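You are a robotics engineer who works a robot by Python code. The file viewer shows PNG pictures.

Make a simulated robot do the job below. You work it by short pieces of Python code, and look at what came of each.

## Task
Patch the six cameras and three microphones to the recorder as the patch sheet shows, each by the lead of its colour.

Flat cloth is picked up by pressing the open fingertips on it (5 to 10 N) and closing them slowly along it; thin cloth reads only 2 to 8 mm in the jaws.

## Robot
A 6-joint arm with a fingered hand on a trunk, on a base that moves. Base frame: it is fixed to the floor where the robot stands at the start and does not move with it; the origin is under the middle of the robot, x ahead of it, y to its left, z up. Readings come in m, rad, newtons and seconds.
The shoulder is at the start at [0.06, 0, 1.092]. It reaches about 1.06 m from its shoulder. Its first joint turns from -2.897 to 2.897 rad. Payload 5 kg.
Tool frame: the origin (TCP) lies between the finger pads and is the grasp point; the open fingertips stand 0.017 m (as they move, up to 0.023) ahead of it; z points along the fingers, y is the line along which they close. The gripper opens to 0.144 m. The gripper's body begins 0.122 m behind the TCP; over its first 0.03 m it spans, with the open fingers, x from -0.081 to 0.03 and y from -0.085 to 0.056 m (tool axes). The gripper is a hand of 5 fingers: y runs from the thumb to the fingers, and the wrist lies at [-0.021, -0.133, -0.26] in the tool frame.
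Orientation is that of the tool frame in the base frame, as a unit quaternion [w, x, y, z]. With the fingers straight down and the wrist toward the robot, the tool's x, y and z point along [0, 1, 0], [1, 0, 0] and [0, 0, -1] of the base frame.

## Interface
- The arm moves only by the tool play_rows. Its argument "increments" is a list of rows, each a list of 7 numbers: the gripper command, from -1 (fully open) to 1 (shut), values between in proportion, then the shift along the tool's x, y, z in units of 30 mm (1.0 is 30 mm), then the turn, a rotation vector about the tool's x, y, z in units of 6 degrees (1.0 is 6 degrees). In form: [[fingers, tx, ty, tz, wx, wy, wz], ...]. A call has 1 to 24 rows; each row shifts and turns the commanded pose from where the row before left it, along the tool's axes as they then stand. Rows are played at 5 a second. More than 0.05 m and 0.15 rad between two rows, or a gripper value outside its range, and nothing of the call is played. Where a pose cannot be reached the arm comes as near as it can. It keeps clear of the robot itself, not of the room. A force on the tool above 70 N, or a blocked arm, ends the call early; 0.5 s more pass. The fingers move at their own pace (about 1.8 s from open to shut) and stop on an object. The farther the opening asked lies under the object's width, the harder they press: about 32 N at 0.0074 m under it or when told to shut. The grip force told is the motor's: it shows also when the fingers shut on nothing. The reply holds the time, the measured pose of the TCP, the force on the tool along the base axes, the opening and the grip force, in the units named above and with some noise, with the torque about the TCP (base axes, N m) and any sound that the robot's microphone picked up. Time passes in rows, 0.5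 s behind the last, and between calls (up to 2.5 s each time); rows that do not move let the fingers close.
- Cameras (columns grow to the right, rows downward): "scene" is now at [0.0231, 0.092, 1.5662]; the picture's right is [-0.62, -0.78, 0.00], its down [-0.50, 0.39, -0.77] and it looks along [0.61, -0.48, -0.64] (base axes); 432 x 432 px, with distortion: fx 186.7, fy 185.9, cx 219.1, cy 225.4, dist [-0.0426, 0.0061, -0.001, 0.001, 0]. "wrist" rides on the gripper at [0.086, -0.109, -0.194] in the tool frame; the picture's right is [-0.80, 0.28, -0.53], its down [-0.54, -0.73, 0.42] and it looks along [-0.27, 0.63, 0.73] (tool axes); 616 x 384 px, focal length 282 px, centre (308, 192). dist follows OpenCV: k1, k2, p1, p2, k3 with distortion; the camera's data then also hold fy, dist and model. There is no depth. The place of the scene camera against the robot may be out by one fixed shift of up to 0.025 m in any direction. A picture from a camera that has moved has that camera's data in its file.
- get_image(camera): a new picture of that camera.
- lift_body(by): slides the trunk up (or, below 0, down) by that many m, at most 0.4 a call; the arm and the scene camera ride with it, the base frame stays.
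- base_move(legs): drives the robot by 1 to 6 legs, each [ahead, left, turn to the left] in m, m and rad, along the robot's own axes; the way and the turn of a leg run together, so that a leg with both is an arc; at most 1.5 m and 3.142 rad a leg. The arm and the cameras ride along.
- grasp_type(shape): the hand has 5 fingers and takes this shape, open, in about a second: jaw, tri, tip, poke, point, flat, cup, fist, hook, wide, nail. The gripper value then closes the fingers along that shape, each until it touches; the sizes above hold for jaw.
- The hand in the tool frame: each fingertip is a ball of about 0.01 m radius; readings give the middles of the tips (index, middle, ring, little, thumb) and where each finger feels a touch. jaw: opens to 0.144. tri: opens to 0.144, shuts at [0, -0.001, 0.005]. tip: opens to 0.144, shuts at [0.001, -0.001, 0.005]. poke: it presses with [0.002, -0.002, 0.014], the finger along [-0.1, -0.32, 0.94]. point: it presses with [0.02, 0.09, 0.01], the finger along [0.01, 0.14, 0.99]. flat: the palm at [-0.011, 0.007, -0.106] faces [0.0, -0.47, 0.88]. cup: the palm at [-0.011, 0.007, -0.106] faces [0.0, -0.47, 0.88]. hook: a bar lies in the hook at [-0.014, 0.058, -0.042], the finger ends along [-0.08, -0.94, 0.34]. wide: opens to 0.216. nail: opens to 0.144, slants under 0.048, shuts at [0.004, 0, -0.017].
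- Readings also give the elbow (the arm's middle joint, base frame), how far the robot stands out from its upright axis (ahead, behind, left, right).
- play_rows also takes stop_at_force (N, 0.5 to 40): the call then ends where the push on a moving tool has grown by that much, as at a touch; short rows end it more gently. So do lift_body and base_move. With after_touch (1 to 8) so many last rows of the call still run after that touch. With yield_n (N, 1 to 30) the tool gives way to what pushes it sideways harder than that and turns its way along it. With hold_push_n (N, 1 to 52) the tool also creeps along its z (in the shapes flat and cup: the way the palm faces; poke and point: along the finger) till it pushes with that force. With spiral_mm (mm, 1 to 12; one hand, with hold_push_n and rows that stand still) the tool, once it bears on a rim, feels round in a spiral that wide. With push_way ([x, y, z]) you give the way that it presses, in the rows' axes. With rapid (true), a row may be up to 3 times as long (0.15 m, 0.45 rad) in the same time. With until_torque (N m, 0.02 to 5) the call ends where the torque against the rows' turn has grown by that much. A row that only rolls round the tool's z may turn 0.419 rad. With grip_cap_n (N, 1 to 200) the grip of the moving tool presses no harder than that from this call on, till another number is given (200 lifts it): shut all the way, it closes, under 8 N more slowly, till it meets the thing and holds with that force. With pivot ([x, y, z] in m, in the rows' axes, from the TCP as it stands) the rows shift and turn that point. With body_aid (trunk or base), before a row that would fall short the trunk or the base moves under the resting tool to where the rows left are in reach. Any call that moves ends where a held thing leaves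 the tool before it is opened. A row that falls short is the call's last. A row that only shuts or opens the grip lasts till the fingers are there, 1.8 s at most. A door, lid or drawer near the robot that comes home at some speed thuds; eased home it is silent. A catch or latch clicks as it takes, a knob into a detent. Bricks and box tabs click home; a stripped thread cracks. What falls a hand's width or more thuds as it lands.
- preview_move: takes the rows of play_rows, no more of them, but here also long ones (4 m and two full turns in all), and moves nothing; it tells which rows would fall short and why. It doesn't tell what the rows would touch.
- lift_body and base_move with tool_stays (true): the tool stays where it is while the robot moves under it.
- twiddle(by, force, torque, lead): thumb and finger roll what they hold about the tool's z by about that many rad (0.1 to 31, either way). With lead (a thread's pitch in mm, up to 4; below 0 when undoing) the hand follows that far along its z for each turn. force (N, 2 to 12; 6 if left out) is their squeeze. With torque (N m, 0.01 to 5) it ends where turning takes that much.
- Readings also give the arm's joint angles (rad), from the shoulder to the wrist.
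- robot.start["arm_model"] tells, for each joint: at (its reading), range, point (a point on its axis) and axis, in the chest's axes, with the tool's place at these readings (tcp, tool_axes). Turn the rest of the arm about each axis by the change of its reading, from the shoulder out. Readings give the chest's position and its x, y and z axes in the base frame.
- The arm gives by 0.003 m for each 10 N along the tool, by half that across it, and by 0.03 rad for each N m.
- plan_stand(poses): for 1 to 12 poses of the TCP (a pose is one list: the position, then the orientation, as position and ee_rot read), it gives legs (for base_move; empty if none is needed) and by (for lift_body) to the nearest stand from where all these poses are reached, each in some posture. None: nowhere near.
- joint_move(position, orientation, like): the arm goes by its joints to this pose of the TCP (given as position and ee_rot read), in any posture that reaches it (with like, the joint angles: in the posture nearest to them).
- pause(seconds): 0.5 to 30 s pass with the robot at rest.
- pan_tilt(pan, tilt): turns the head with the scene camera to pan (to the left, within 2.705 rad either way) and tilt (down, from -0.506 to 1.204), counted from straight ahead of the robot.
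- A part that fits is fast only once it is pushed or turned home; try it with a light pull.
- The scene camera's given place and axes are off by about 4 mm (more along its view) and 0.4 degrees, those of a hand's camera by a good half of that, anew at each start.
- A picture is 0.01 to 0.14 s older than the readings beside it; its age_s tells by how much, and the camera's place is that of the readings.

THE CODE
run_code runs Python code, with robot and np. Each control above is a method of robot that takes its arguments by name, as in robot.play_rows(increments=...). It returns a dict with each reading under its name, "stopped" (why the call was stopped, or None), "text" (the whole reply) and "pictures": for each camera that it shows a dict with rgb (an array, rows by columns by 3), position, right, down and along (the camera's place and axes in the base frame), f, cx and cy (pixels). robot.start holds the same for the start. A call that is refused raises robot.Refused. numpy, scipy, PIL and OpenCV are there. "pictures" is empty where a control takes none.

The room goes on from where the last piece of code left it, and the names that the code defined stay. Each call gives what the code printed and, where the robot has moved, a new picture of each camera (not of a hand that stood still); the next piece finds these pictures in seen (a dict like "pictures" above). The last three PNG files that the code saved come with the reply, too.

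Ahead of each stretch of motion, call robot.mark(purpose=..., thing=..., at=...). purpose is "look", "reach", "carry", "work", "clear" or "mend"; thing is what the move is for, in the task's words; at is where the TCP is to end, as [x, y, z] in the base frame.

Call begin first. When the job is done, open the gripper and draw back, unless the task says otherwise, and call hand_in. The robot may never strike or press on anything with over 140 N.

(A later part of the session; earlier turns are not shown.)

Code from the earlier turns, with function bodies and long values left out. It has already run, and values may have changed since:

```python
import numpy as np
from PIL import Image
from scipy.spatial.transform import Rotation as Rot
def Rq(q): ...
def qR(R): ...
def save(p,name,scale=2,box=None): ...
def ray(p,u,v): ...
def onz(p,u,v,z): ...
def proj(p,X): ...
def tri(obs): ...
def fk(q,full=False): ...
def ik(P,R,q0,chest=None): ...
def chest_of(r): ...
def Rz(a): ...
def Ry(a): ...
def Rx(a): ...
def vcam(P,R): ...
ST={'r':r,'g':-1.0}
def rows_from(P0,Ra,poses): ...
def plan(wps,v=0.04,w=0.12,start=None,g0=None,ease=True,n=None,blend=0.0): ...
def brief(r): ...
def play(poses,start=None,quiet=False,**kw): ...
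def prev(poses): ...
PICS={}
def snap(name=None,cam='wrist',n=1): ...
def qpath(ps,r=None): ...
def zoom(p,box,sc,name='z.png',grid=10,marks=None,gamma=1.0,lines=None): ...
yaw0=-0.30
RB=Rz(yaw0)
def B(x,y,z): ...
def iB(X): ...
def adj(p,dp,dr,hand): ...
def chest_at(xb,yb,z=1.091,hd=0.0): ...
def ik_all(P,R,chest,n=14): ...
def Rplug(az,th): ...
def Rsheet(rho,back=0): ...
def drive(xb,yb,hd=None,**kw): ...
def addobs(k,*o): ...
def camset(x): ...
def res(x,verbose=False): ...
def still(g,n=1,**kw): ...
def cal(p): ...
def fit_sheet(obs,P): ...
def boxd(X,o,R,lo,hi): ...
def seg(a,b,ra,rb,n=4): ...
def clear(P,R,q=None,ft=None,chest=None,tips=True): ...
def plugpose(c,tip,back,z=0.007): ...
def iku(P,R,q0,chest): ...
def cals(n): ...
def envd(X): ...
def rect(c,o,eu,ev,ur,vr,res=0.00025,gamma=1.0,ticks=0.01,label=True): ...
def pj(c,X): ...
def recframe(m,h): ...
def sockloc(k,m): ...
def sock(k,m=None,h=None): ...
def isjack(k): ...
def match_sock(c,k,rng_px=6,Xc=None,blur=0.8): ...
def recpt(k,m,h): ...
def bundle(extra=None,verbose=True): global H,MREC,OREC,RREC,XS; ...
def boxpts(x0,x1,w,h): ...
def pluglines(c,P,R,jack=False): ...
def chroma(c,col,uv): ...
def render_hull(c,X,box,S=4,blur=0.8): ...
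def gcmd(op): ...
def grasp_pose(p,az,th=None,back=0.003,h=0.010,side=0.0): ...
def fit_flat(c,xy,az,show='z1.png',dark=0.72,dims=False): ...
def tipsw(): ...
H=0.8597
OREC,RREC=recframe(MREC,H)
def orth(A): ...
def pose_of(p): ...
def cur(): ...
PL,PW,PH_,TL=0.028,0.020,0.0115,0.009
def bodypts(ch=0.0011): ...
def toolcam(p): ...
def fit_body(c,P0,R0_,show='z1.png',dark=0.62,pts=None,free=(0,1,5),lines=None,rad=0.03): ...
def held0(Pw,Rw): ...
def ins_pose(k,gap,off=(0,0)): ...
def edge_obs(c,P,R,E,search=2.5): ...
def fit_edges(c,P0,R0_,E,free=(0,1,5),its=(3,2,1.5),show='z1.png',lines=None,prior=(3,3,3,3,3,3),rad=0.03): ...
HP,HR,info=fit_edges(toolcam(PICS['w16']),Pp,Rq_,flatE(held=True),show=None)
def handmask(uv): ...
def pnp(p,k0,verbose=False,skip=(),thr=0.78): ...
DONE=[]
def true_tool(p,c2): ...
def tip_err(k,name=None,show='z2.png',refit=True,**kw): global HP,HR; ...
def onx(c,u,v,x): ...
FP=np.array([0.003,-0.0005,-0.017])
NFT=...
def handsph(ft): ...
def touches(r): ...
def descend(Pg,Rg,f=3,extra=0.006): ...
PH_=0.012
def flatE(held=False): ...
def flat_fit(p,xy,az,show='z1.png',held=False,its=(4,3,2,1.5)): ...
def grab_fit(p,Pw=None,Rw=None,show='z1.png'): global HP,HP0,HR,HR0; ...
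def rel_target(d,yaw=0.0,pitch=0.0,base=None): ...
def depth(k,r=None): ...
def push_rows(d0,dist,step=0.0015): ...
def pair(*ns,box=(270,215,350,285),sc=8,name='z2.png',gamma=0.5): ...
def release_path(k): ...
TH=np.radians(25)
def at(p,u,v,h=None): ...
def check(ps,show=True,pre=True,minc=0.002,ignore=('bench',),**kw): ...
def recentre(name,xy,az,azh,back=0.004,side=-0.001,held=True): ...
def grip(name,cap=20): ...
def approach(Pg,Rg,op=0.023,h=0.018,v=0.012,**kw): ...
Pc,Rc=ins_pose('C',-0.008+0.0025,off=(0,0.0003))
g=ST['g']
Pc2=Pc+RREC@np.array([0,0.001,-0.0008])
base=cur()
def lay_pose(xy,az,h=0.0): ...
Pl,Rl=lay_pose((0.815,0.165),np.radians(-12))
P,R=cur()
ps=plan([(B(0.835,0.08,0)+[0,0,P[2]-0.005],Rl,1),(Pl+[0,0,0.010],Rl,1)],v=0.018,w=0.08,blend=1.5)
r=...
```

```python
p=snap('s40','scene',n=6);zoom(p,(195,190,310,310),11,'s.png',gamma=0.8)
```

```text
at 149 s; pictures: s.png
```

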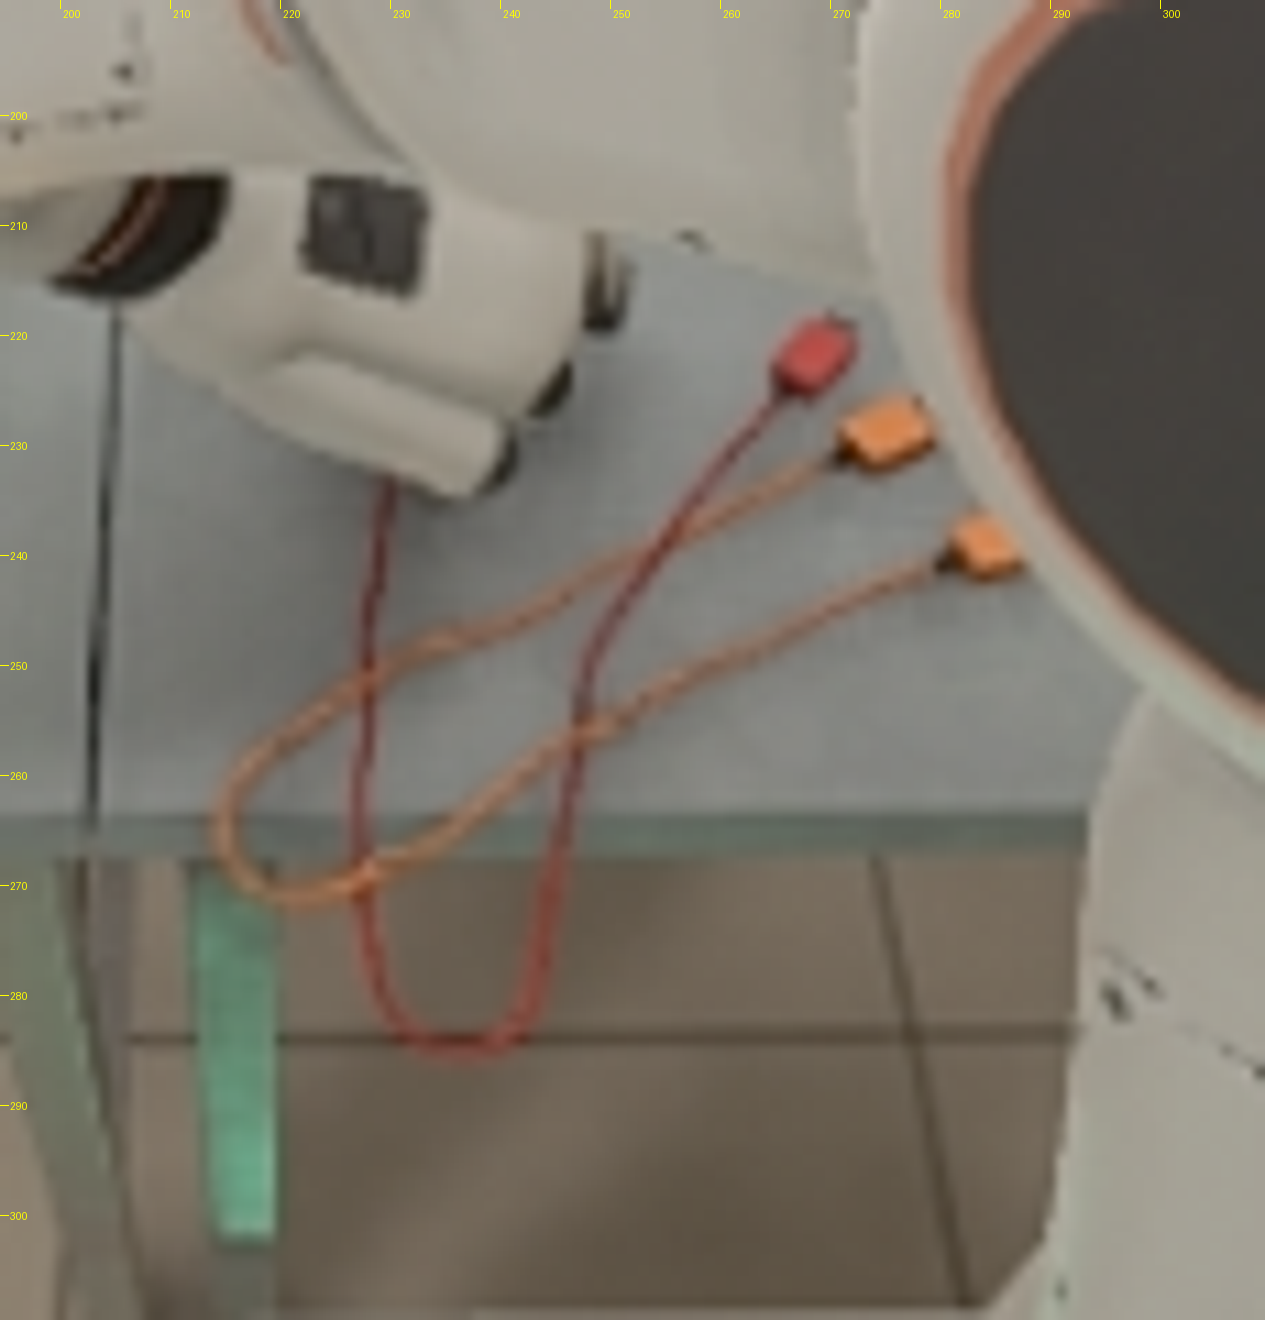

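```python
P,R=cur();g=gcmd(0.026)
stR=np.array([0.375,-0.36]);stL=iB([*ST['r']['robot x, y, heading'][:2],0])[:2]
Py,Ry_=grasp_pose((0.70,-0.555),np.radians(115),back=0.0,h=0.12)
Prel=Py-B(*(stR-stL),0)
rel=[(P,R,g),(P,R,g),(P+[0,0,0.008],R,g),(P+[0,0,0.025],R,g)]
ps=plan([(B(0.77,0.08,0.97),Rz(0.6)@R,g),(Prel,Ry_,g)],start=rel[-1][:2],g0=g,v=0.035,w=0.13,blend=2)
robot.mark(purpose="clear",thing="the red plug",at=list(P+[0,0,0.025]))
ok=check(rel+ps,ft=NFT);print(np.round(qpath(rel+ps)[::3],2))
q,e=ik(Py,Ry_,qpath(rel+ps)[-1][:7],chest_at(*stR,0.985,yaw0));print(np.round(q,2),clear(Py,Ry_,q,ft=NFT,chest=chest_at(*stR,0.985,yaw0)))
```

```text
23 rows; ikerr 0.0101 max dq 0.59 end q [ 1.07 -0.02  2.06  0.09  1.84 -2.13] {'bench': (0.001, 1)}
would fall short: row 10, 11, 12, 13, 14, 15, 16, 17, 18, 19, 20, 21, 22, 23 (row 10: the arm would meet the robot's body; short by 0.005 m and 0.035 rad; another posture of the arm reaches the last pose; with body_aid the robot looks for a place from which the rows are in reach)
fingertips at the last pose, as now bent (base frame): [[0.577, -0.32, 0.979], [0.564, -0.366, 1.033], [0.563, -0.392, 1.031], [0.564, -0.409, 1.031], [0.542, -0.327, 0.98]]
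NOT OK
[[-0.65  0.18  0.    2.13 -1.19  1.46  2.53  0.  ]
 [-0.65  0.13  0.    2.11 -1.2   1.52  2.46  0.  ]
 [-0.59 -0.19  0.    2.33 -1.24  1.34  2.24  0.  ]
 [-0.34 -0.6   0.    2.53 -1.06  0.99  1.73  0.  ]
 [ 0.24 -0.74  0.    2.57 -0.11  0.7   0.37  0.01]
 [ 0.79 -0.6   0.    2.52  0.52  1.07 -1.01  0.  ]
 [ 1.01 -0.3   0.    2.32  0.38  1.48 -1.66  0.  ]
 [ 1.07 -0.05  0.    2.09  0.13  1.8  -2.08  0.  ]]
[ 1.07 -0.03  0.    2.07  0.1   1.83 -2.12] {'bench': 0.10943532057276618, 'lip': 0.4512563441139048, 'wall': 0.4608507919444397, 'rwall': 0.0806538921067323, 'rec': 0.2591592568786196, 'sheet': 0.33536346434358216, 'kit': 0.64861764279945, 'panel': 0.6250352834400613, 'strip': 0.5910257646786605}
at 149 s; pictures: scene, wrist
```

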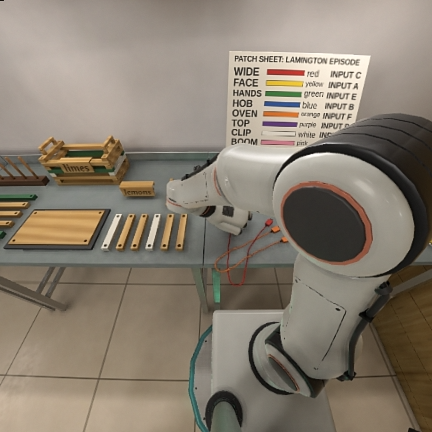

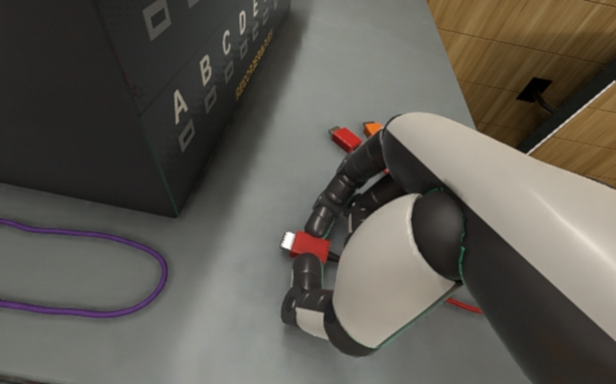

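```python
up=plan([(P+B(0.01,0,0.10),R,g)],start=rel[-1][:2],g0=g,v=0.03)
if check(rel+up,ft=NFT):
    play(rel+up)
    robot.mark(purpose="reach",thing="the yellow lead's first plug",at=list(B(0.691,-0.573,0.857)))
    drive(0.22,-0.18)
    Py,Ry_=grasp_pose((0.705,-0.565),np.radians(118),back=0.012,h=0.085)
    P,R=cur()
    ps=plan([(B(0.80,-0.30,0.97),Rz(1.05)@R,g),(Py,Ry_,gcmd(0.03))],v=0.04,w=0.14,blend=3)
    ok=check(ps,ft=NFT);print(np.round(qpath(ps)[::3],2))
    if ok:
        play(ps);snap();p=snap('w41',n=4);zoom(p,(0,0,616,384),3,'w.png',gamma=0.7,grid=20)
```

```text
9 rows; ikerr 0.0 max dq 0.06 end q [-0.64  0.05  2.   -1.25  1.69  2.25] {'bench': (0.001, 1)}
t:152.0 | position:[0.8391, -0.0918, 0.9551] | ee_rot:[0.049, 0.95, -0.224, 0.212] | ft_force:[0.3, 0.3, 0.5] | ft_torque:[0.03, 0.0, 0.0] | opening:0.0253 | finger_force:0.1 | joint angles:[-0.639, 0.051, 0.0, 1.995, -1.248, 1.688, 2.246] | stopped: None
    joints allow a turn about the tool's z of : [1.571, -1.571]
    stops so far : 1
t:153.9 | position:[0.6905, -0.2802, 0.9548] | ee_rot:[0.048, 0.951, -0.22, 0.212] | ft_force:[0.7, 0.0, 0.3] | ft_torque:[0.0, -0.01, 0.02] | opening:0.0253 | finger_force:0.1 | joint angles:[-0.639, 0.051, 0.0, 1.997, -1.248, 1.686, 2.248] | stopped: None
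    stops so far : 1
base in bench frame [ 0.22  -0.174] -0.301 tcp [ 0.7425 -0.0636  0.9548]
18 rows; ikerr 0.0 max dq 0.73 end q [ 1.    0.77  1.03 -0.01  2.07 -2.08] {'rwall': (0.057, 17)}
[[-0.61  0.01  0.    2.04 -1.25  1.61  2.22  0.  ]
 [-0.31 -0.23  0.    2.27 -1.17  1.05  1.95  0.  ]
 [ 0.19 -0.29  0.    2.31 -0.44  0.45  0.98  0.  ]
 [ 0.62 -0.08  0.    2.13  0.64  0.71 -0.75  0.  ]
 [ 0.86  0.24  0.    1.79  0.51  1.26 -1.41  0.  ]
 [ 0.97  0.61  0.    1.29  0.17  1.82 -1.88  0.  ]]
t:159.2 | position:[0.505, -0.7562, 0.9297] | ee_rot:[-0.165, 0.626, 0.75, 0.138] | ft_force:[0.4, -0.5, -1.1] | ft_torque:[0.01, -0.04, -0.03] | opening:0.0292 | finger_force:0.0 | joint angles:[1.004, 0.757, 0.0, 1.045, -0.014, 2.068, -2.082] | stopped: None
    joints allow a turn about the tool's z of : [2.967, -0.349]
    stops so far : 1
at 159 s; pictures: scene, wrist, w.png
```

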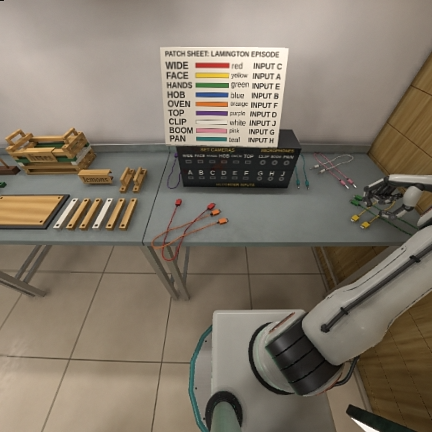

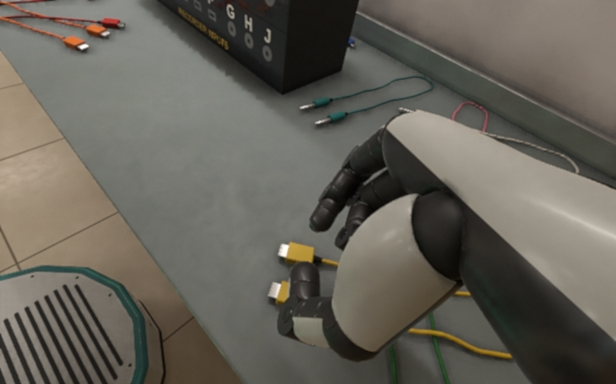

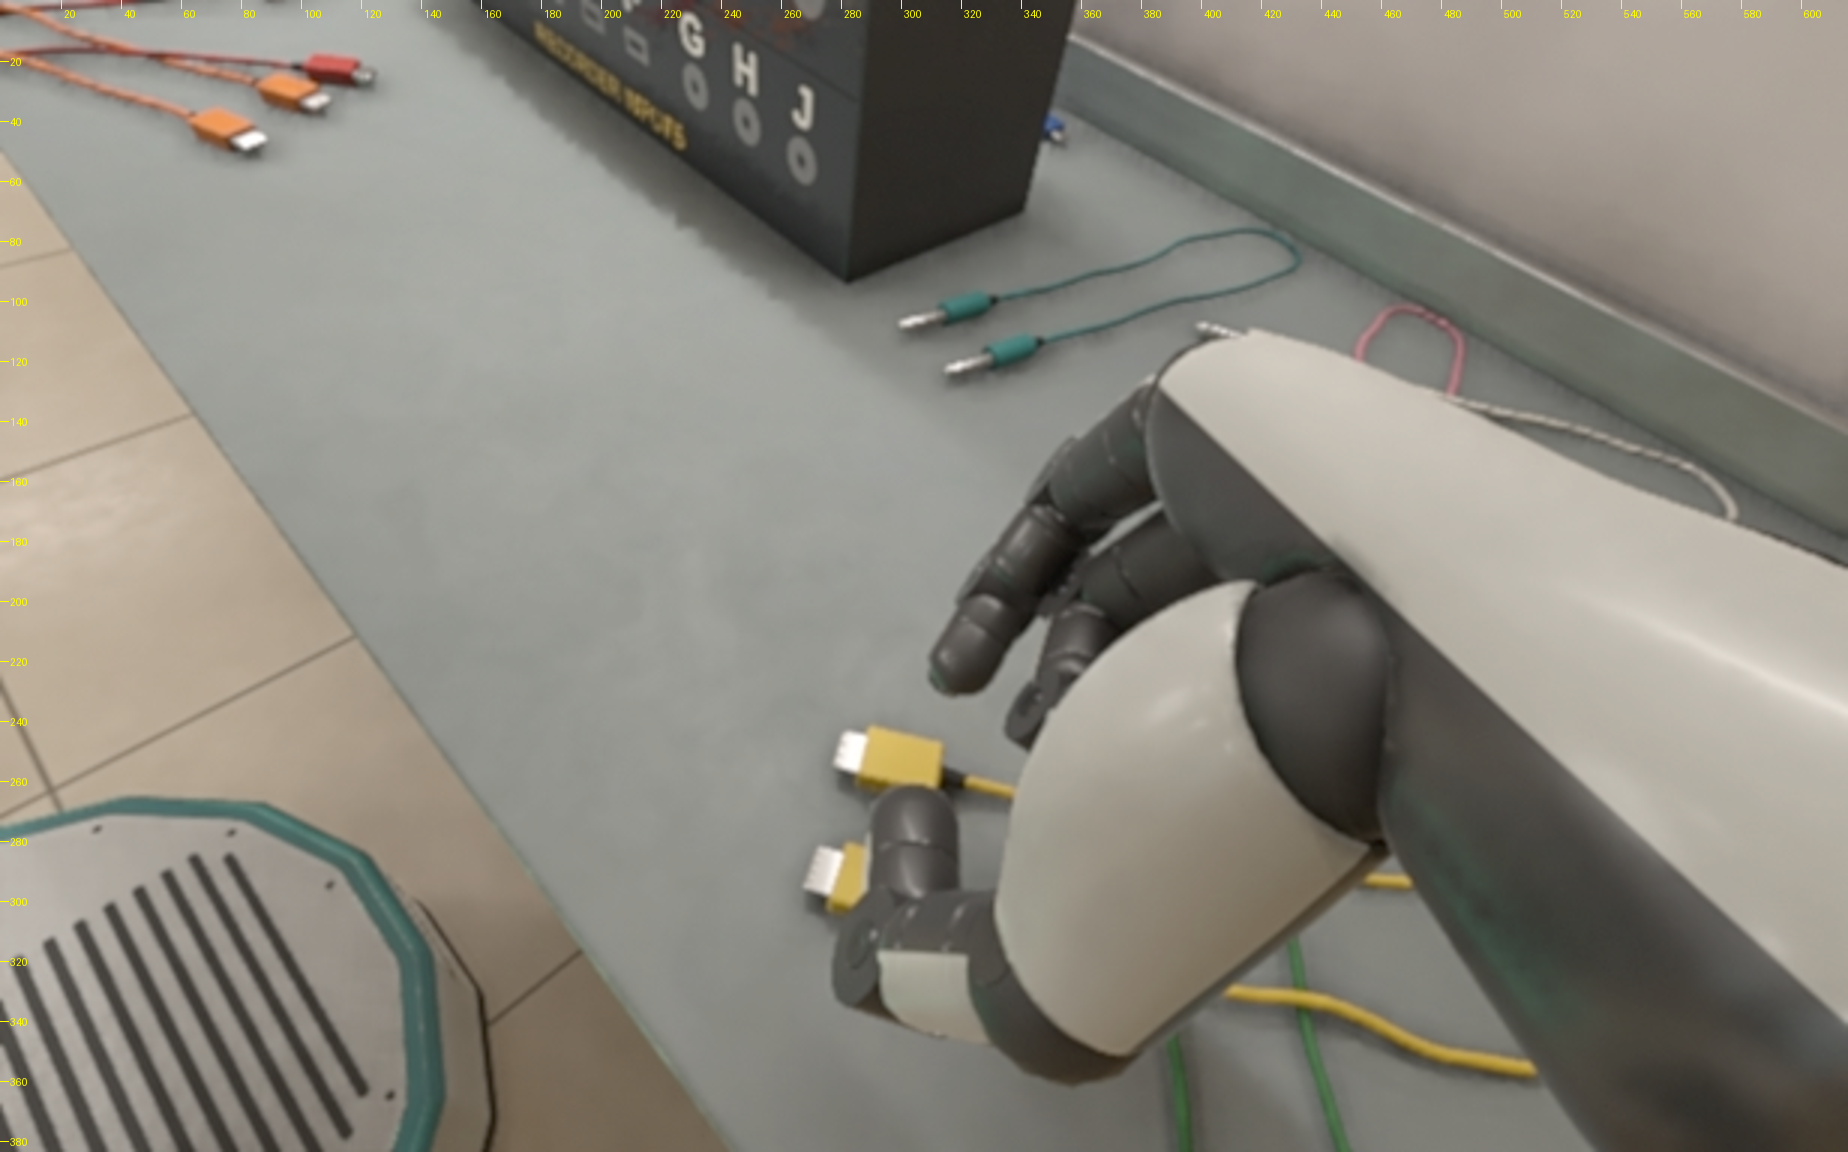

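```python
p=PICS['w41']
y1,a1=flat_fit(p,at(p,299,251),np.radians(123),held=False,show=None)
f2=(at(p,274.5,299)+at(p,281,281))/2;y2=f2-0.0136*np.array([np.cos(a1),np.sin(a1),0]);print(y2)
Pg,Rg=grasp_pose(y2,np.radians(120),back=0.004,h=0.0125,side=0.0)
if approach(Pg,Rg,0.028,h=0.02,v=0.02):
    pr,azr,(Pg,Rg)=recentre('w42',y2,np.radians(122),None)
    zoom(PICS['w42'],(230,170,400,330),6,'z2.png',gamma=0.7)
```

```text
plug [ 0.7284 -0.555   0.8657] 124.1 {0: -0.05, 1: 0.01, 2: -0.12, 3: -0.02, 4: -0.39, 5: 0.04}
[ 0.69265327 -0.57955576  0.8717    ]
6 rows; ikerr 0.0 max dq 0.04 end q [ 1.02  0.82  1.12  0.02  1.95 -2.15] {'bench': (0.002, 5), 'rwall': (0.047, 4)}
plug [ 0.6922 -0.5817  0.8657] 120.6 {0: -0.03, 1: 0.14, 2: -0.25, 3: 0.11, 4: -0.18, 5: 0.04}
at 161 s; pictures: scene, wrist, z1.png, z2.png
```

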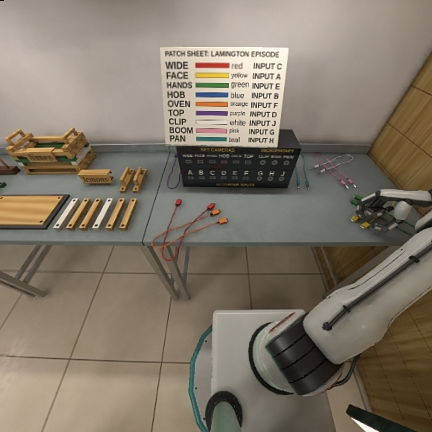

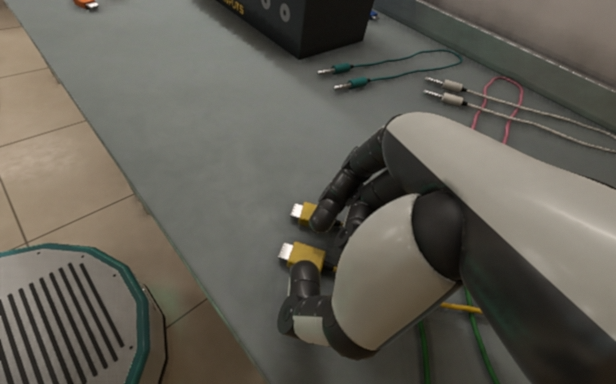

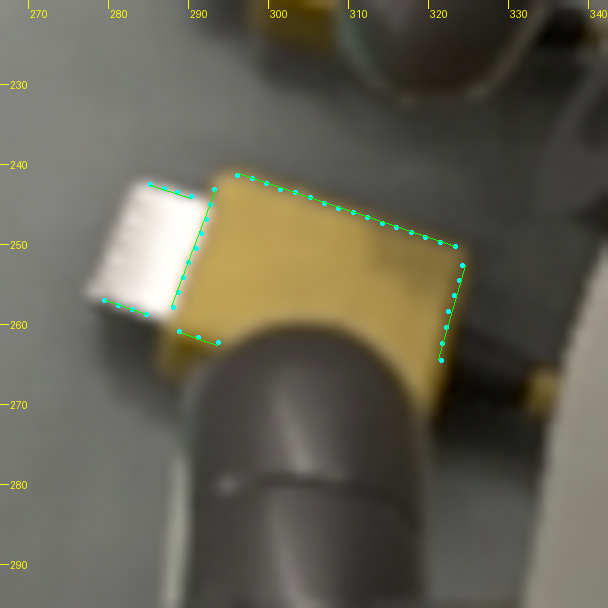

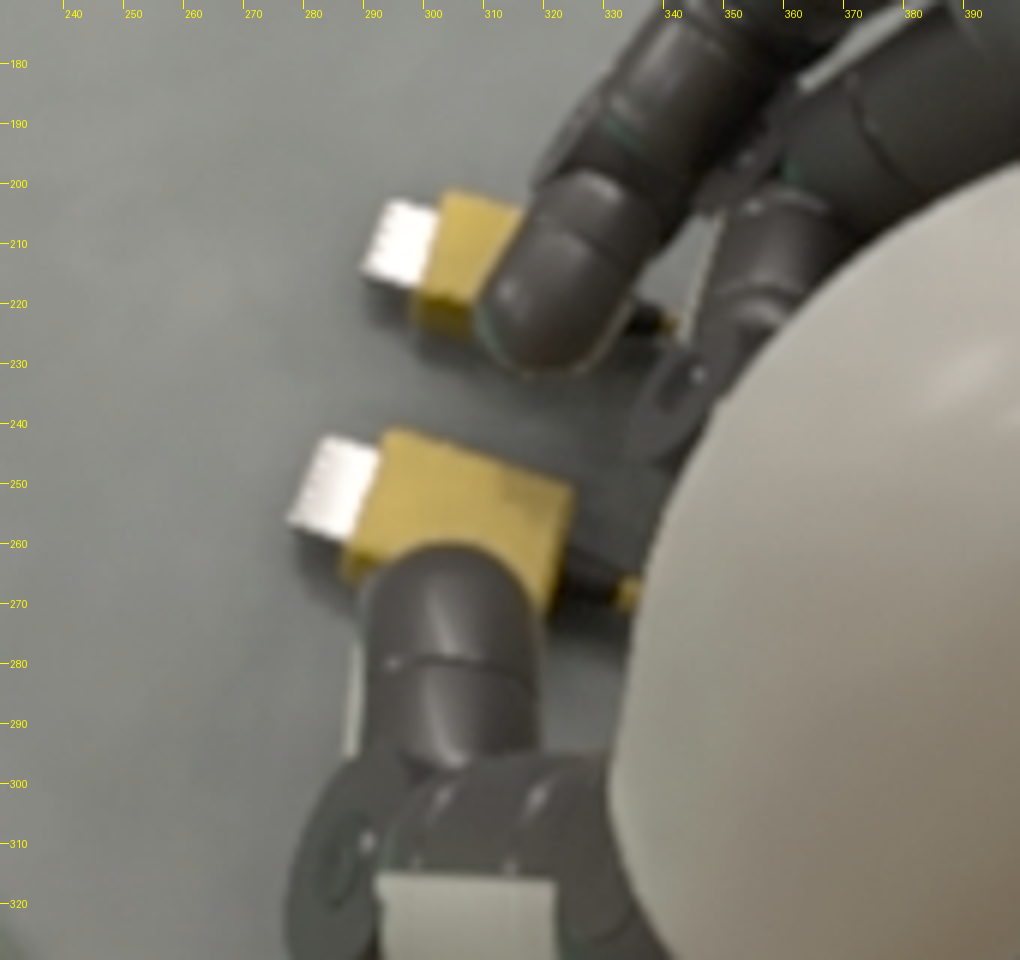

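```python
import inspect
p=snap(n=2)
Image.fromarray(p['rgb']).resize((1232,768),Image.BICUBIC).save('w.png')
s=snap(cam='scene',n=2)
Image.fromarray(s['rgb']).resize((1080,1080),Image.BICUBIC).save('s.png')
```

```text
at 161 s; pictures: w.png, s.png
```

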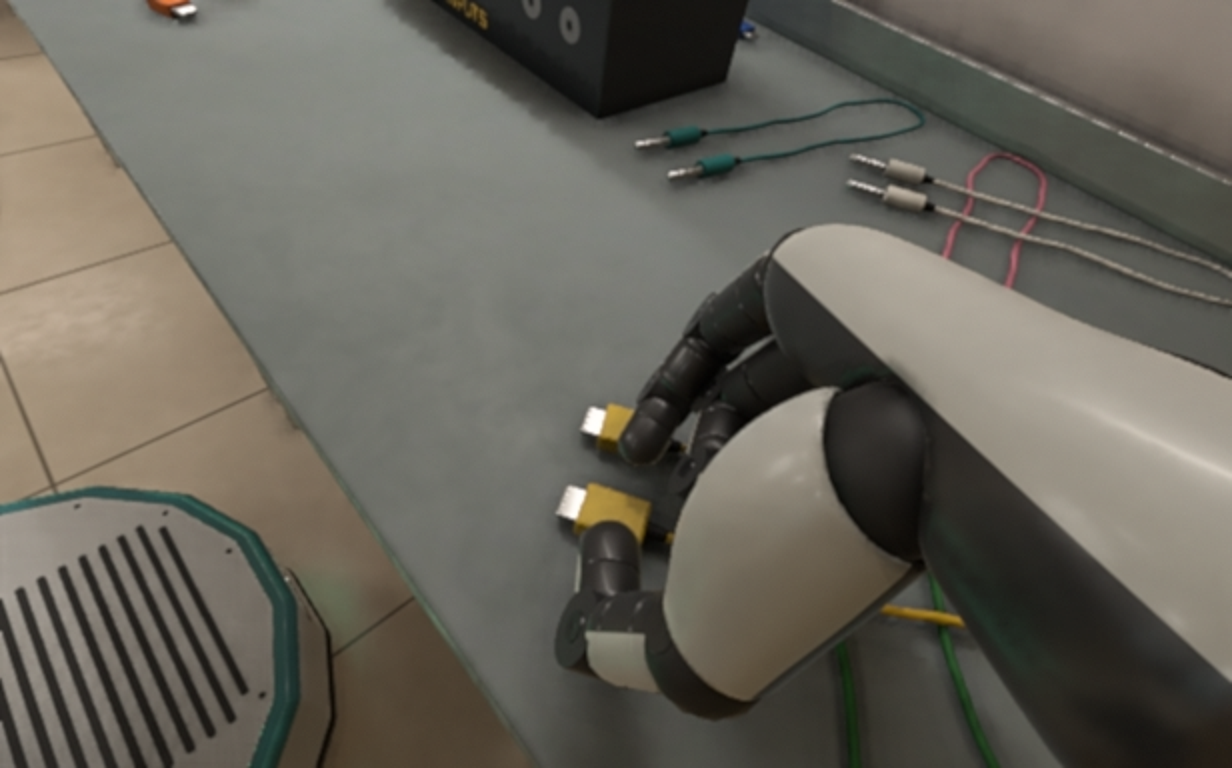

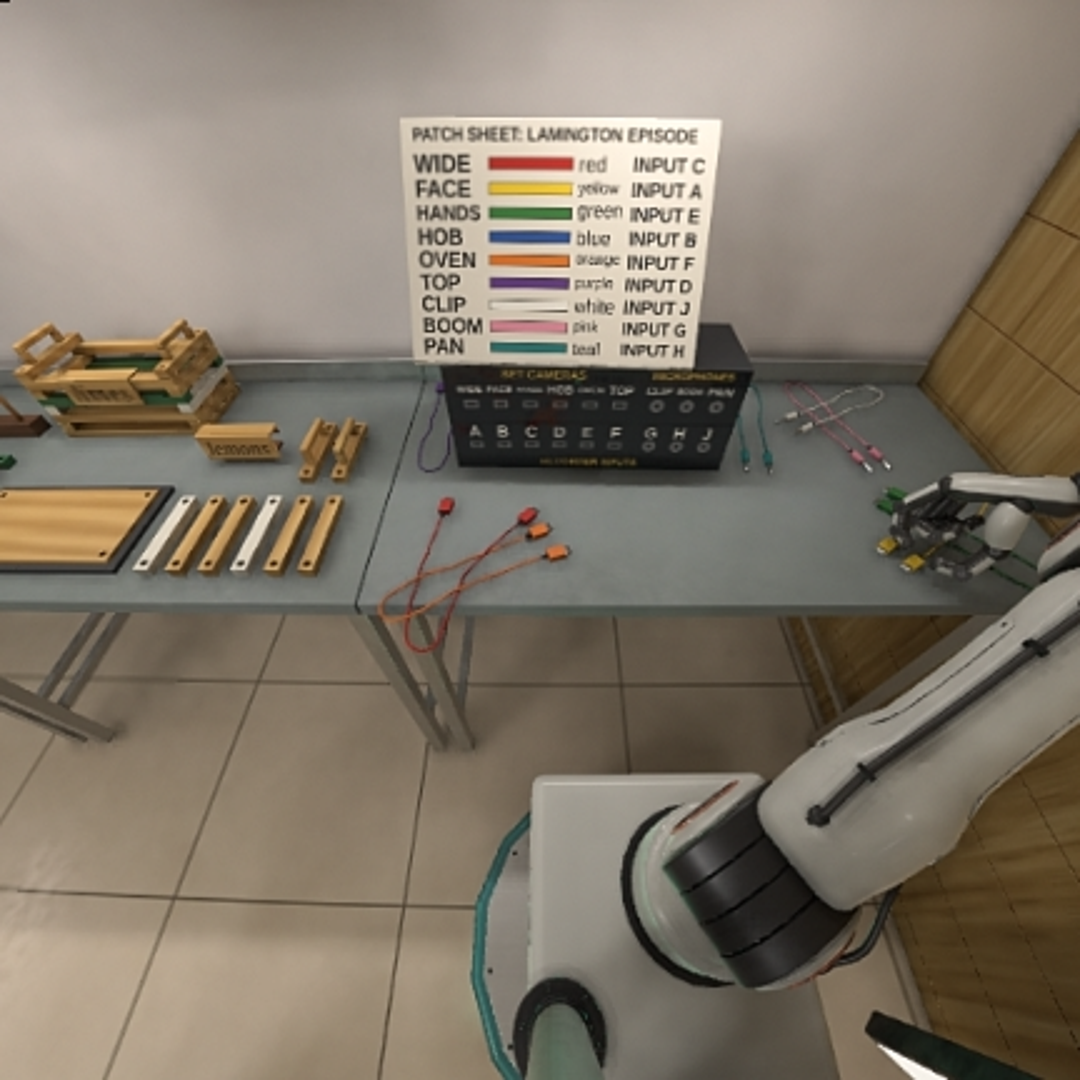

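```python
print(np.round(iB(Pg),4), np.round(iB(cur()[0]),4), ST['g'], np.degrees(azr))
l=RB@np.array([-np.sin(azr),np.cos(azr),0])
g=ST['g']
robot.mark(purpose='reach',thing='yellow lead, first plug',at=(Pg+l*0.014).tolist())
P0,_=cur()
ps=[(Pg+[0,0,0.014],Rg,g),(Pg+[0,0,0.008]+l*0.002,Rg,g),(Pg+[0,0,0.007]+l*0.006,Rg,g),(Pg+[0,0,0.0065]+l*0.010,Rg,g),(Pg+[0,0,0.005]+l*0.014,Rg,g)]
ps+=[(Pg+[0,0,h]+l*0.014,Rg,g) for h in (0.002,0,-0.002,-0.004)]
if check(ps,ft=NFT):
    r=play(ps,stop_at_force=3);touches(r);print(tipsw()-[0,0,H])
p=snap('y2a',n=3);zoom(p,(250,180,370,300),7,'z1.png',gamma=0.7)
```

```text
[ 0.6933 -0.5805  0.8555] [ 0.693  -0.5787  0.8736] 0.611111111111111 120.57731188478078
9 rows; ikerr 0.0 max dq 0.01 end q [ 1.04  0.83  1.11 -0.    1.98 -2.18] {'bench': (-0.002, 8), 'rwall': (0.038, 4)}
t:162.6 | position:[0.4776, -0.7628, 0.8617] | ee_rot:[-0.17, 0.606, 0.765, 0.133] | ft_force:[0.5, -0.1, 0.4] | ft_torque:[0.0, -0.03, -0.03] | opening:0.0289 | finger_force:0.2 | joint angles:[1.035, 0.833, 0.0, 1.089, -0.014, 2.002, -2.176] | stopped: stopped in row 7: the force on the tool changed by as much as was asked; the commanded pose now lies on the row's line, as far along as the tool got
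    stopped : stopped in row 7: the force on the tool changed by as much as was asked; the commanded pose now lies on the row's line, as far along as the tool got
    text : t: 162.6
position: [0.4776, -0.7628, 0.8617]
ee_rot: [-0.17, 0.606, 0.765, 0.133]
ft_force: [0.5, -0.1, 0.4]
ft_torque: [0.0, -0.03, -0.03]
opening: 0.0289
finger_force: 0.2
shape: nail
fingertips: [[0.0031, 0.0256, -0.0154], [-0.0121, -0.0059, -0.0675], [-0.0351, -0.0098, -0.0793], [-0.052, -0.0122, -0.0882], [0.003, -0.0253, -0.0178]]
joint angles: [1.035, 0.833, 0.0, 1.089, -0.014, 2.002, -2.176]
elbow: [0.2836, -0.5298, 1.1966]
joints allow a turn about the tool's z of: [3.316, -0.349]
trunk travel left (down, up): [-0.394, 0.196]
robot x, y, heading: [0.1592, -0.2312, -0.301]
stands out: [0.559, 0.319, 0.319, 0.654]
chest position: [0.1604, -0.2348, 0.9847]
chest axes: [[0.9556, -0.2948, -0.0007], [0.2948, 0.9556, 0.0013], [0.0003, -0.0014, 1.0]]
head pan, tilt: [0.002, 0.901]
stops so far: 1
stopped in row 7: the force on the tool changed by as much as was asked; the commanded pose now lies on the row's line, as far along as the tool got
    t : 162.6
    ee_rot : [-0.17, 0.606, 0.765, 0.133]
    ft_force : [0.5, -0.1, 0.4]
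    ft_torque : [0.0, -0.03, -0.03]
    opening : 0.0289
    finger_force : 0.2
    shape : nail
    fingertips : [[0.0031, 0.0256, -0.0154], [-0.0121, -0.0059, -0.0675], [-0.0351, -0.0098, -0.0793], [-0.052, -0.0122, -0.0882], [0.003, -0.0253, -0.0178]]
    joint angles : [1.035, 0.833, 0.0, 1.089, -0.014, 2.002, -2.176]
    elbow : [0.2836, -0.5298, 1.1966]
    joints allow a turn about the tool's z of : [3.316, -0.349]
    trunk travel left (down, up) : [-0.394, 0.196]
    robot x, y, heading : [0.1592, -0.2312, -0.301]
    stands out : [0.559, 0.319, 0.319, 0.654]
    chest position : [0.1604, -0.2348, 0.9847]
    chest axes : [[0.9556, -0.2948, -0.0007], [0.2948, 0.9556, 0.0013], [0.0003, -0.0014, 1.0]]
    head pan, tilt : [0.002, 0.901]
    stops so far : 1
    stopped in row 7 : the force on the tool changed by as much as was asked; the commanded pose now lies on the row's line, as far along as the tool got
    pictures : {}
touch world []
[[ 0.7057 -0.5766  0.0165]
 [ 0.6623 -0.6033  0.0187]]
at 163 s; pictures: scene, wrist, z1.png
```

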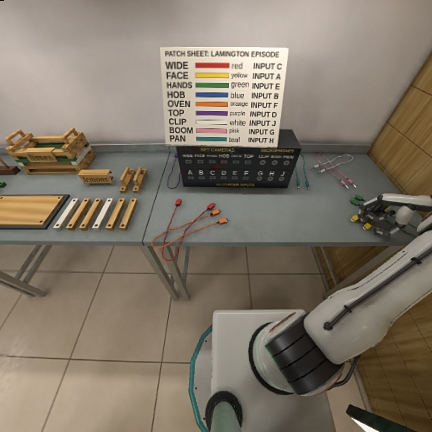

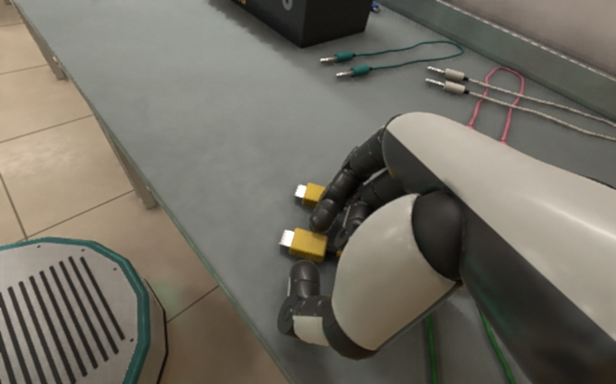

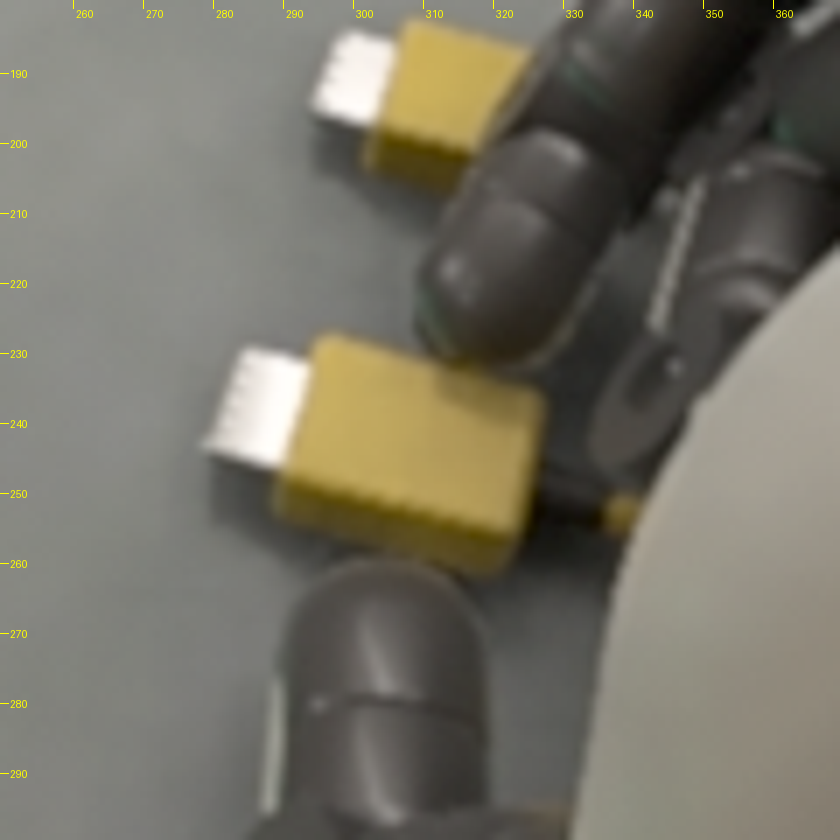

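```python
def brief(r):
    ks=['t','position','ft_force','mean force','ft_torque','opening','finger_force','joint angles']
    print(' | '.join(f"{k}:{r[k]}" for k in ks if k in r),'| stopped:',(r['stopped'] or '')[:70],'|',[l for l in r['text'].split('\n') if 'heard' in l or 'touch' in l])
P0,_=cur();print(np.round(iB(P0),4))
Pg2=Pg+l*0.014
r=play([(Pg2+[0,0,h],Rg,g) for h in (0.003,0.0015,0,0)]);touches(r);print(tipsw()-[0,0,H])
```

```text
[ 0.6817 -0.5863  0.861 ]
t:163.4 | position:[0.4775, -0.7643, 0.86] | ft_force:[0.2, 0.5, 8.7] | ft_torque:[0.01, -0.48, 0.07] | opening:0.0285 | finger_force:0.1 | joint angles:[1.038, 0.845, 0.0, 1.079, -0.012, 2.016, -2.199] | stopped:  | ['touch: [[-0.0028, 0.0476, -0.0178], -, -, -, -]']
touch world [[0.7279, -0.5733, 0.0159], None, None, None, None]
[[ 0.7031 -0.5788  0.017 ]
 [ 0.6611 -0.6047  0.0179]]
at 163 s; pictures: scene, wrist
```

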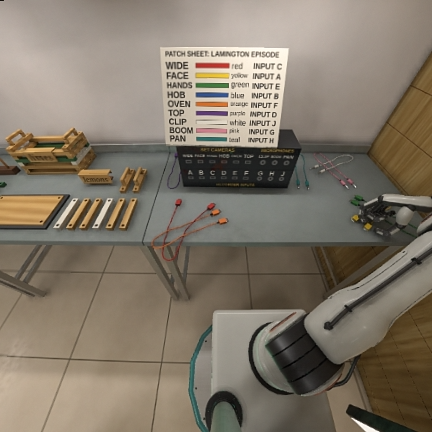

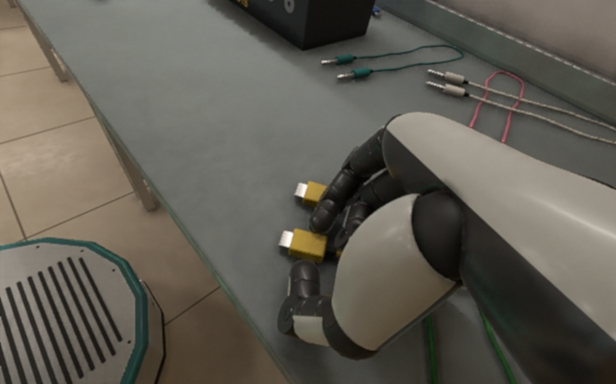

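```python
Pg2=Pg+l*0.025
robot.mark(purpose='reach',thing='yellow lead, first plug',at=Pg2.tolist())
ps=[(Pg+l*0.0155+[0,0,0.0065],Rg,g),(Pg+l*0.020+[0,0,0.0065],Rg,g),(Pg2+[0,0,0.005],Rg,g),(Pg2+[0,0,0.002],Rg,g),(Pg2+[0,0,0.0],Rg,g),(Pg2+[0,0,-0.001],Rg,g)]
# the commanded pose lies 4.5 mm under the measured one just now
r=play(ps,start=(Pg+l*0.014,Rg));touches(r);print(tipsw()-[0,0,H])
p=snap('y2a',n=3);zoom(p,(250,180,370,300),7,'z1.png',gamma=0.7)
```

```text
t:165.2 | position:[0.4662, -0.7662, 0.854] | ft_force:[-0.6, 0.1, 2.2] | ft_torque:[-0.02, 0.03, 0.01] | opening:0.0289 | finger_force:0.2 | joint angles:[1.051, 0.845, 0.0, 1.084, -0.03, 2.016, -2.208] | stopped:  | ['touch: [[-0.0026, 0.0187, -0.007], -, -, -, [-0.0031, -0.0185, -0.0069]]']
touch world [[0.6906, -0.5892, -0.0004], None, None, None, [0.6589, -0.6086, -0.0008]]
[[ 0.6947 -0.5843  0.0104]
 [ 0.6524 -0.611   0.0118]]
at 165 s; pictures: scene, wrist, z1.png
```

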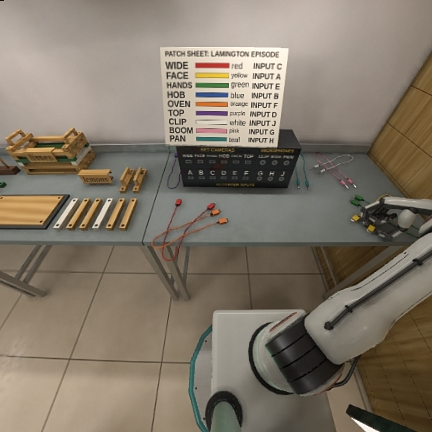

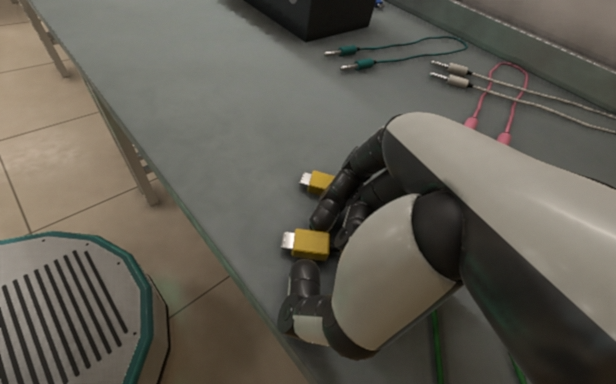

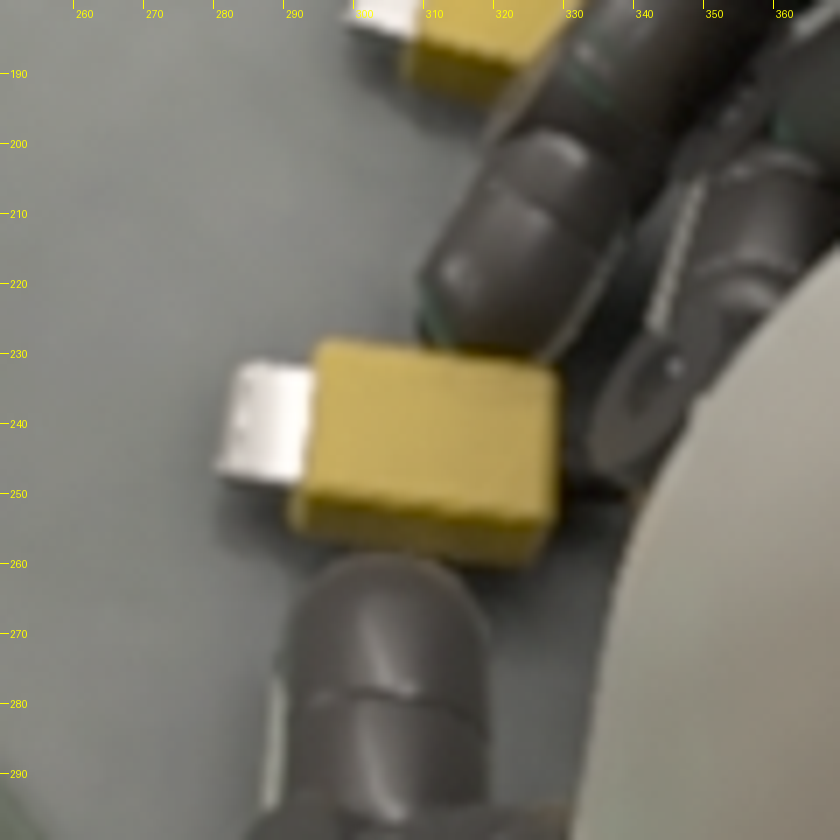

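```python
pr2,az2=flat_fit(PICS['y2a'],iB(Pg2+Rg@FP)[:2],azr+0.15,held=True,show='z2.png')
print('grip point',np.round(iB(cur()[0]+Rg@FP),4))
if abs(az2-azr)<0.3: r=grip('y2g')
```

```text
plug [ 0.6738 -0.595   0.8657] 132.6 {0: -0.06, 1: 0.03, 2: -0.02, 3: -0.05, 4: -0.13, 5: -0.08}
grip point [ 0.6735 -0.598   0.8708]
t:166.5 | position:[0.4672, -0.7661, 0.8548] | ft_force:[0.0, 0.0, 0.2] | mean force:[0.26, -0.01, 1.25] | ft_torque:[0.03, 0.01, 0.03] | opening:0.0167 | finger_force:9.1 | joint angles:[1.051, 0.846, 0.0, 1.086, -0.03, 2.016, -2.208] | stopped:  | ['touch: [[0.0035, 0.0099, -0.0171], -, -, -, [0.0048, -0.0107, -0.0162]]']
touch world [[0.6833, -0.5923, 0.0121], None, None, None, [0.6648, -0.6015, 0.0118]]
held [ 2.15  1.67 -6.31] [ 0.  -0.   8.4] {0: -0.13, 1: -0.06, 2: 0.03, 3: 0.52, 4: -0.1, 5: -0.01}
at 167 s; pictures: scene, wrist, z2.png, z1.png
```

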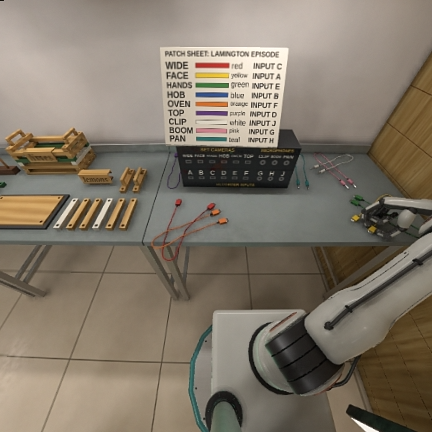

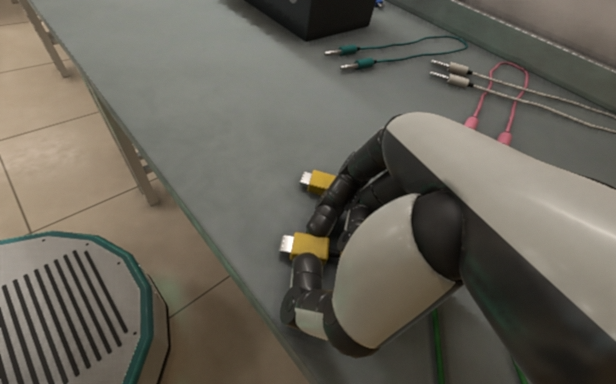

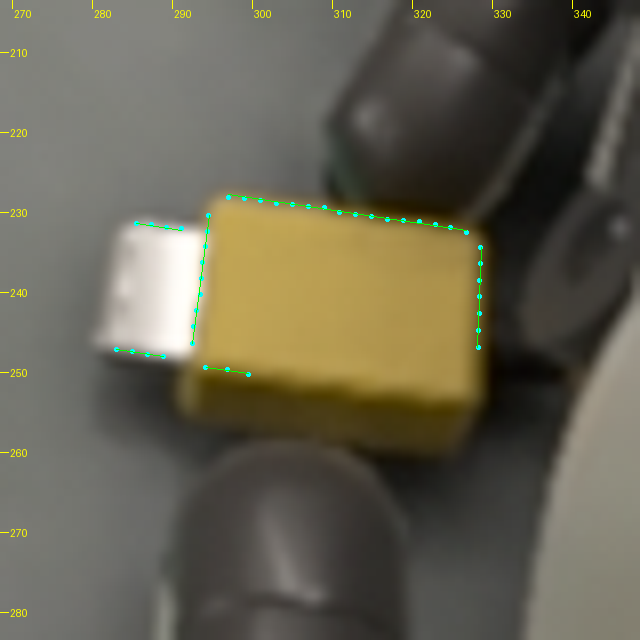

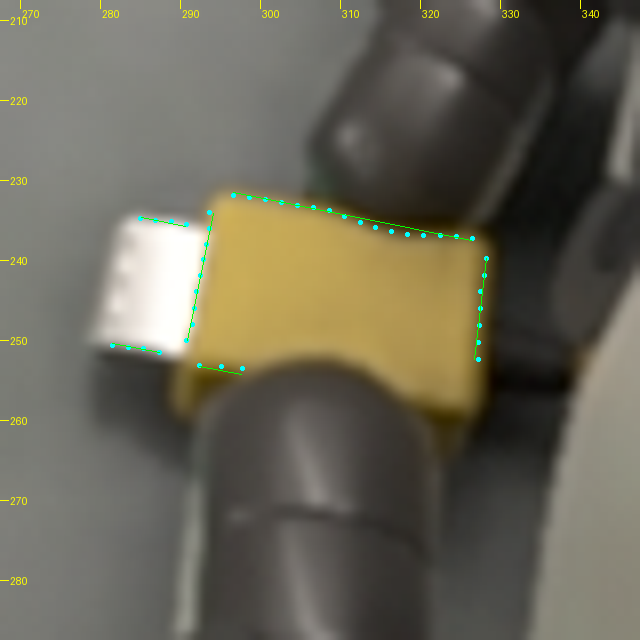

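```python
P0,R0=cur()
azh=azr
def hp(x,y,h,az,th=None): 
    R=Rplug(np.radians(az),TH if th is None else th);return B(x,y,H+h)-R@FP,R
w1=hp(0.715,-0.56,0.12,115);w2=hp(0.78,-0.44,0.20,90)
ps=[(P0+[0,0,0.006],R0,1),(P0+[0,0,0.014],R0,1)]
ps+=plan([(P0+[0,0,0.04],R0,1),(*w1,1),(*w2,1)],v=0.028,w=0.08,start=ps[-1][:2],g0=1,blend=1.0)
Pi,Ri=ins_pose('A',0.035)
rest=plan([(*hp(0.80,-0.30,0.17,45),1),(*hp(0.80,-0.10,0.14,10),1),(Pi-RREC[:,0]*0.04+[0,-0.0,0.02],Ri,1),(Pi,Ri,1)],v=0.03,w=0.08,start=w2,g0=1,blend=1.5)
Q=qpath(ps+rest);print(np.round(Q[::3],2))
check(ps+rest,ft=None,pre=False)
robot.mark(purpose='carry',thing='yellow lead, first plug, to input A',at=Pi.tolist())
if check(ps):
    r=play(ps)
p=snap('y2l',n=2);s_=snap(cam='scene',n=3);zoom(s_,(290,130,432,260),7,'z1.png',gamma=0.7)
Image.fromarray(p['rgb']).resize((1232,768),Image.BICUBIC).save('w.png')
```

```text
[[ 1.05  0.82  0.    1.1  -0.03  2.02 -2.21  0.  ]
 [ 1.04  0.78  0.    1.08 -0.05  2.08 -2.19  0.  ]
 [ 0.99  0.67  0.    1.12  0.03  2.03 -2.    0.  ]
 [ 0.92  0.45  0.    1.35  0.22  1.76 -1.68  0.  ]
 [ 0.83  0.26  0.    1.53  0.34  1.51 -1.36  0.  ]
 [ 0.78  0.16  0.    1.66  0.41  1.34 -1.19  0.  ]
 [ 0.68 -0.02  0.    1.89  0.48  1.01 -0.84  0.  ]
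 [ 0.52 -0.16  0.    2.06  0.36  0.71 -0.32  0.  ]
 [ 0.28 -0.26  0.    2.17 -0.2   0.55  0.6   0.  ]
 [-0.07 -0.26  0.    2.2  -0.91  0.78  1.52  0.  ]
 [-0.37 -0.12  0.    2.1  -1.18  1.18  1.92  0.  ]
 [-0.58  0.1   0.    1.91 -1.25  1.48  2.1   0.  ]
 [-0.71  0.34  0.    1.65 -1.27  1.71  2.18  0.  ]
 [-0.77  0.61  0.    1.32 -1.31  1.93  2.16  0.  ]]
42 rows; ikerr 0.0 max dq 0.37 end q [-0.75  0.69  1.23 -1.31  1.92  2.14] {'bench': (0.008, 0), 'rwall': (0.033, 0), 'rec': (0.046, 41), 'sheet': (0.055, 41)}
14 rows; ikerr 0.0 max dq 0.11 end q [ 0.81  0.24  1.54  0.35  1.48 -1.31] {'bench': (0.008, 0), 'rwall': (0.033, 0)}
t:170.2 | position:[0.618, -0.6487, 1.0414] | ft_force:[0.5, -0.2, -0.4] | ft_torque:[0.03, -0.04, -0.02] | opening:0.0134 | finger_force:8.6 | joint angles:[0.82, 0.25, 0.0, 1.538, 0.36, 1.48, -1.318] | stopped:  | ['touch: [[0.0032, 0.0091, -0.0155], -, -, -, [0.0046, -0.011, -0.0176]]']
at 170 s; pictures: scene, wrist, z1.png, w.png
```

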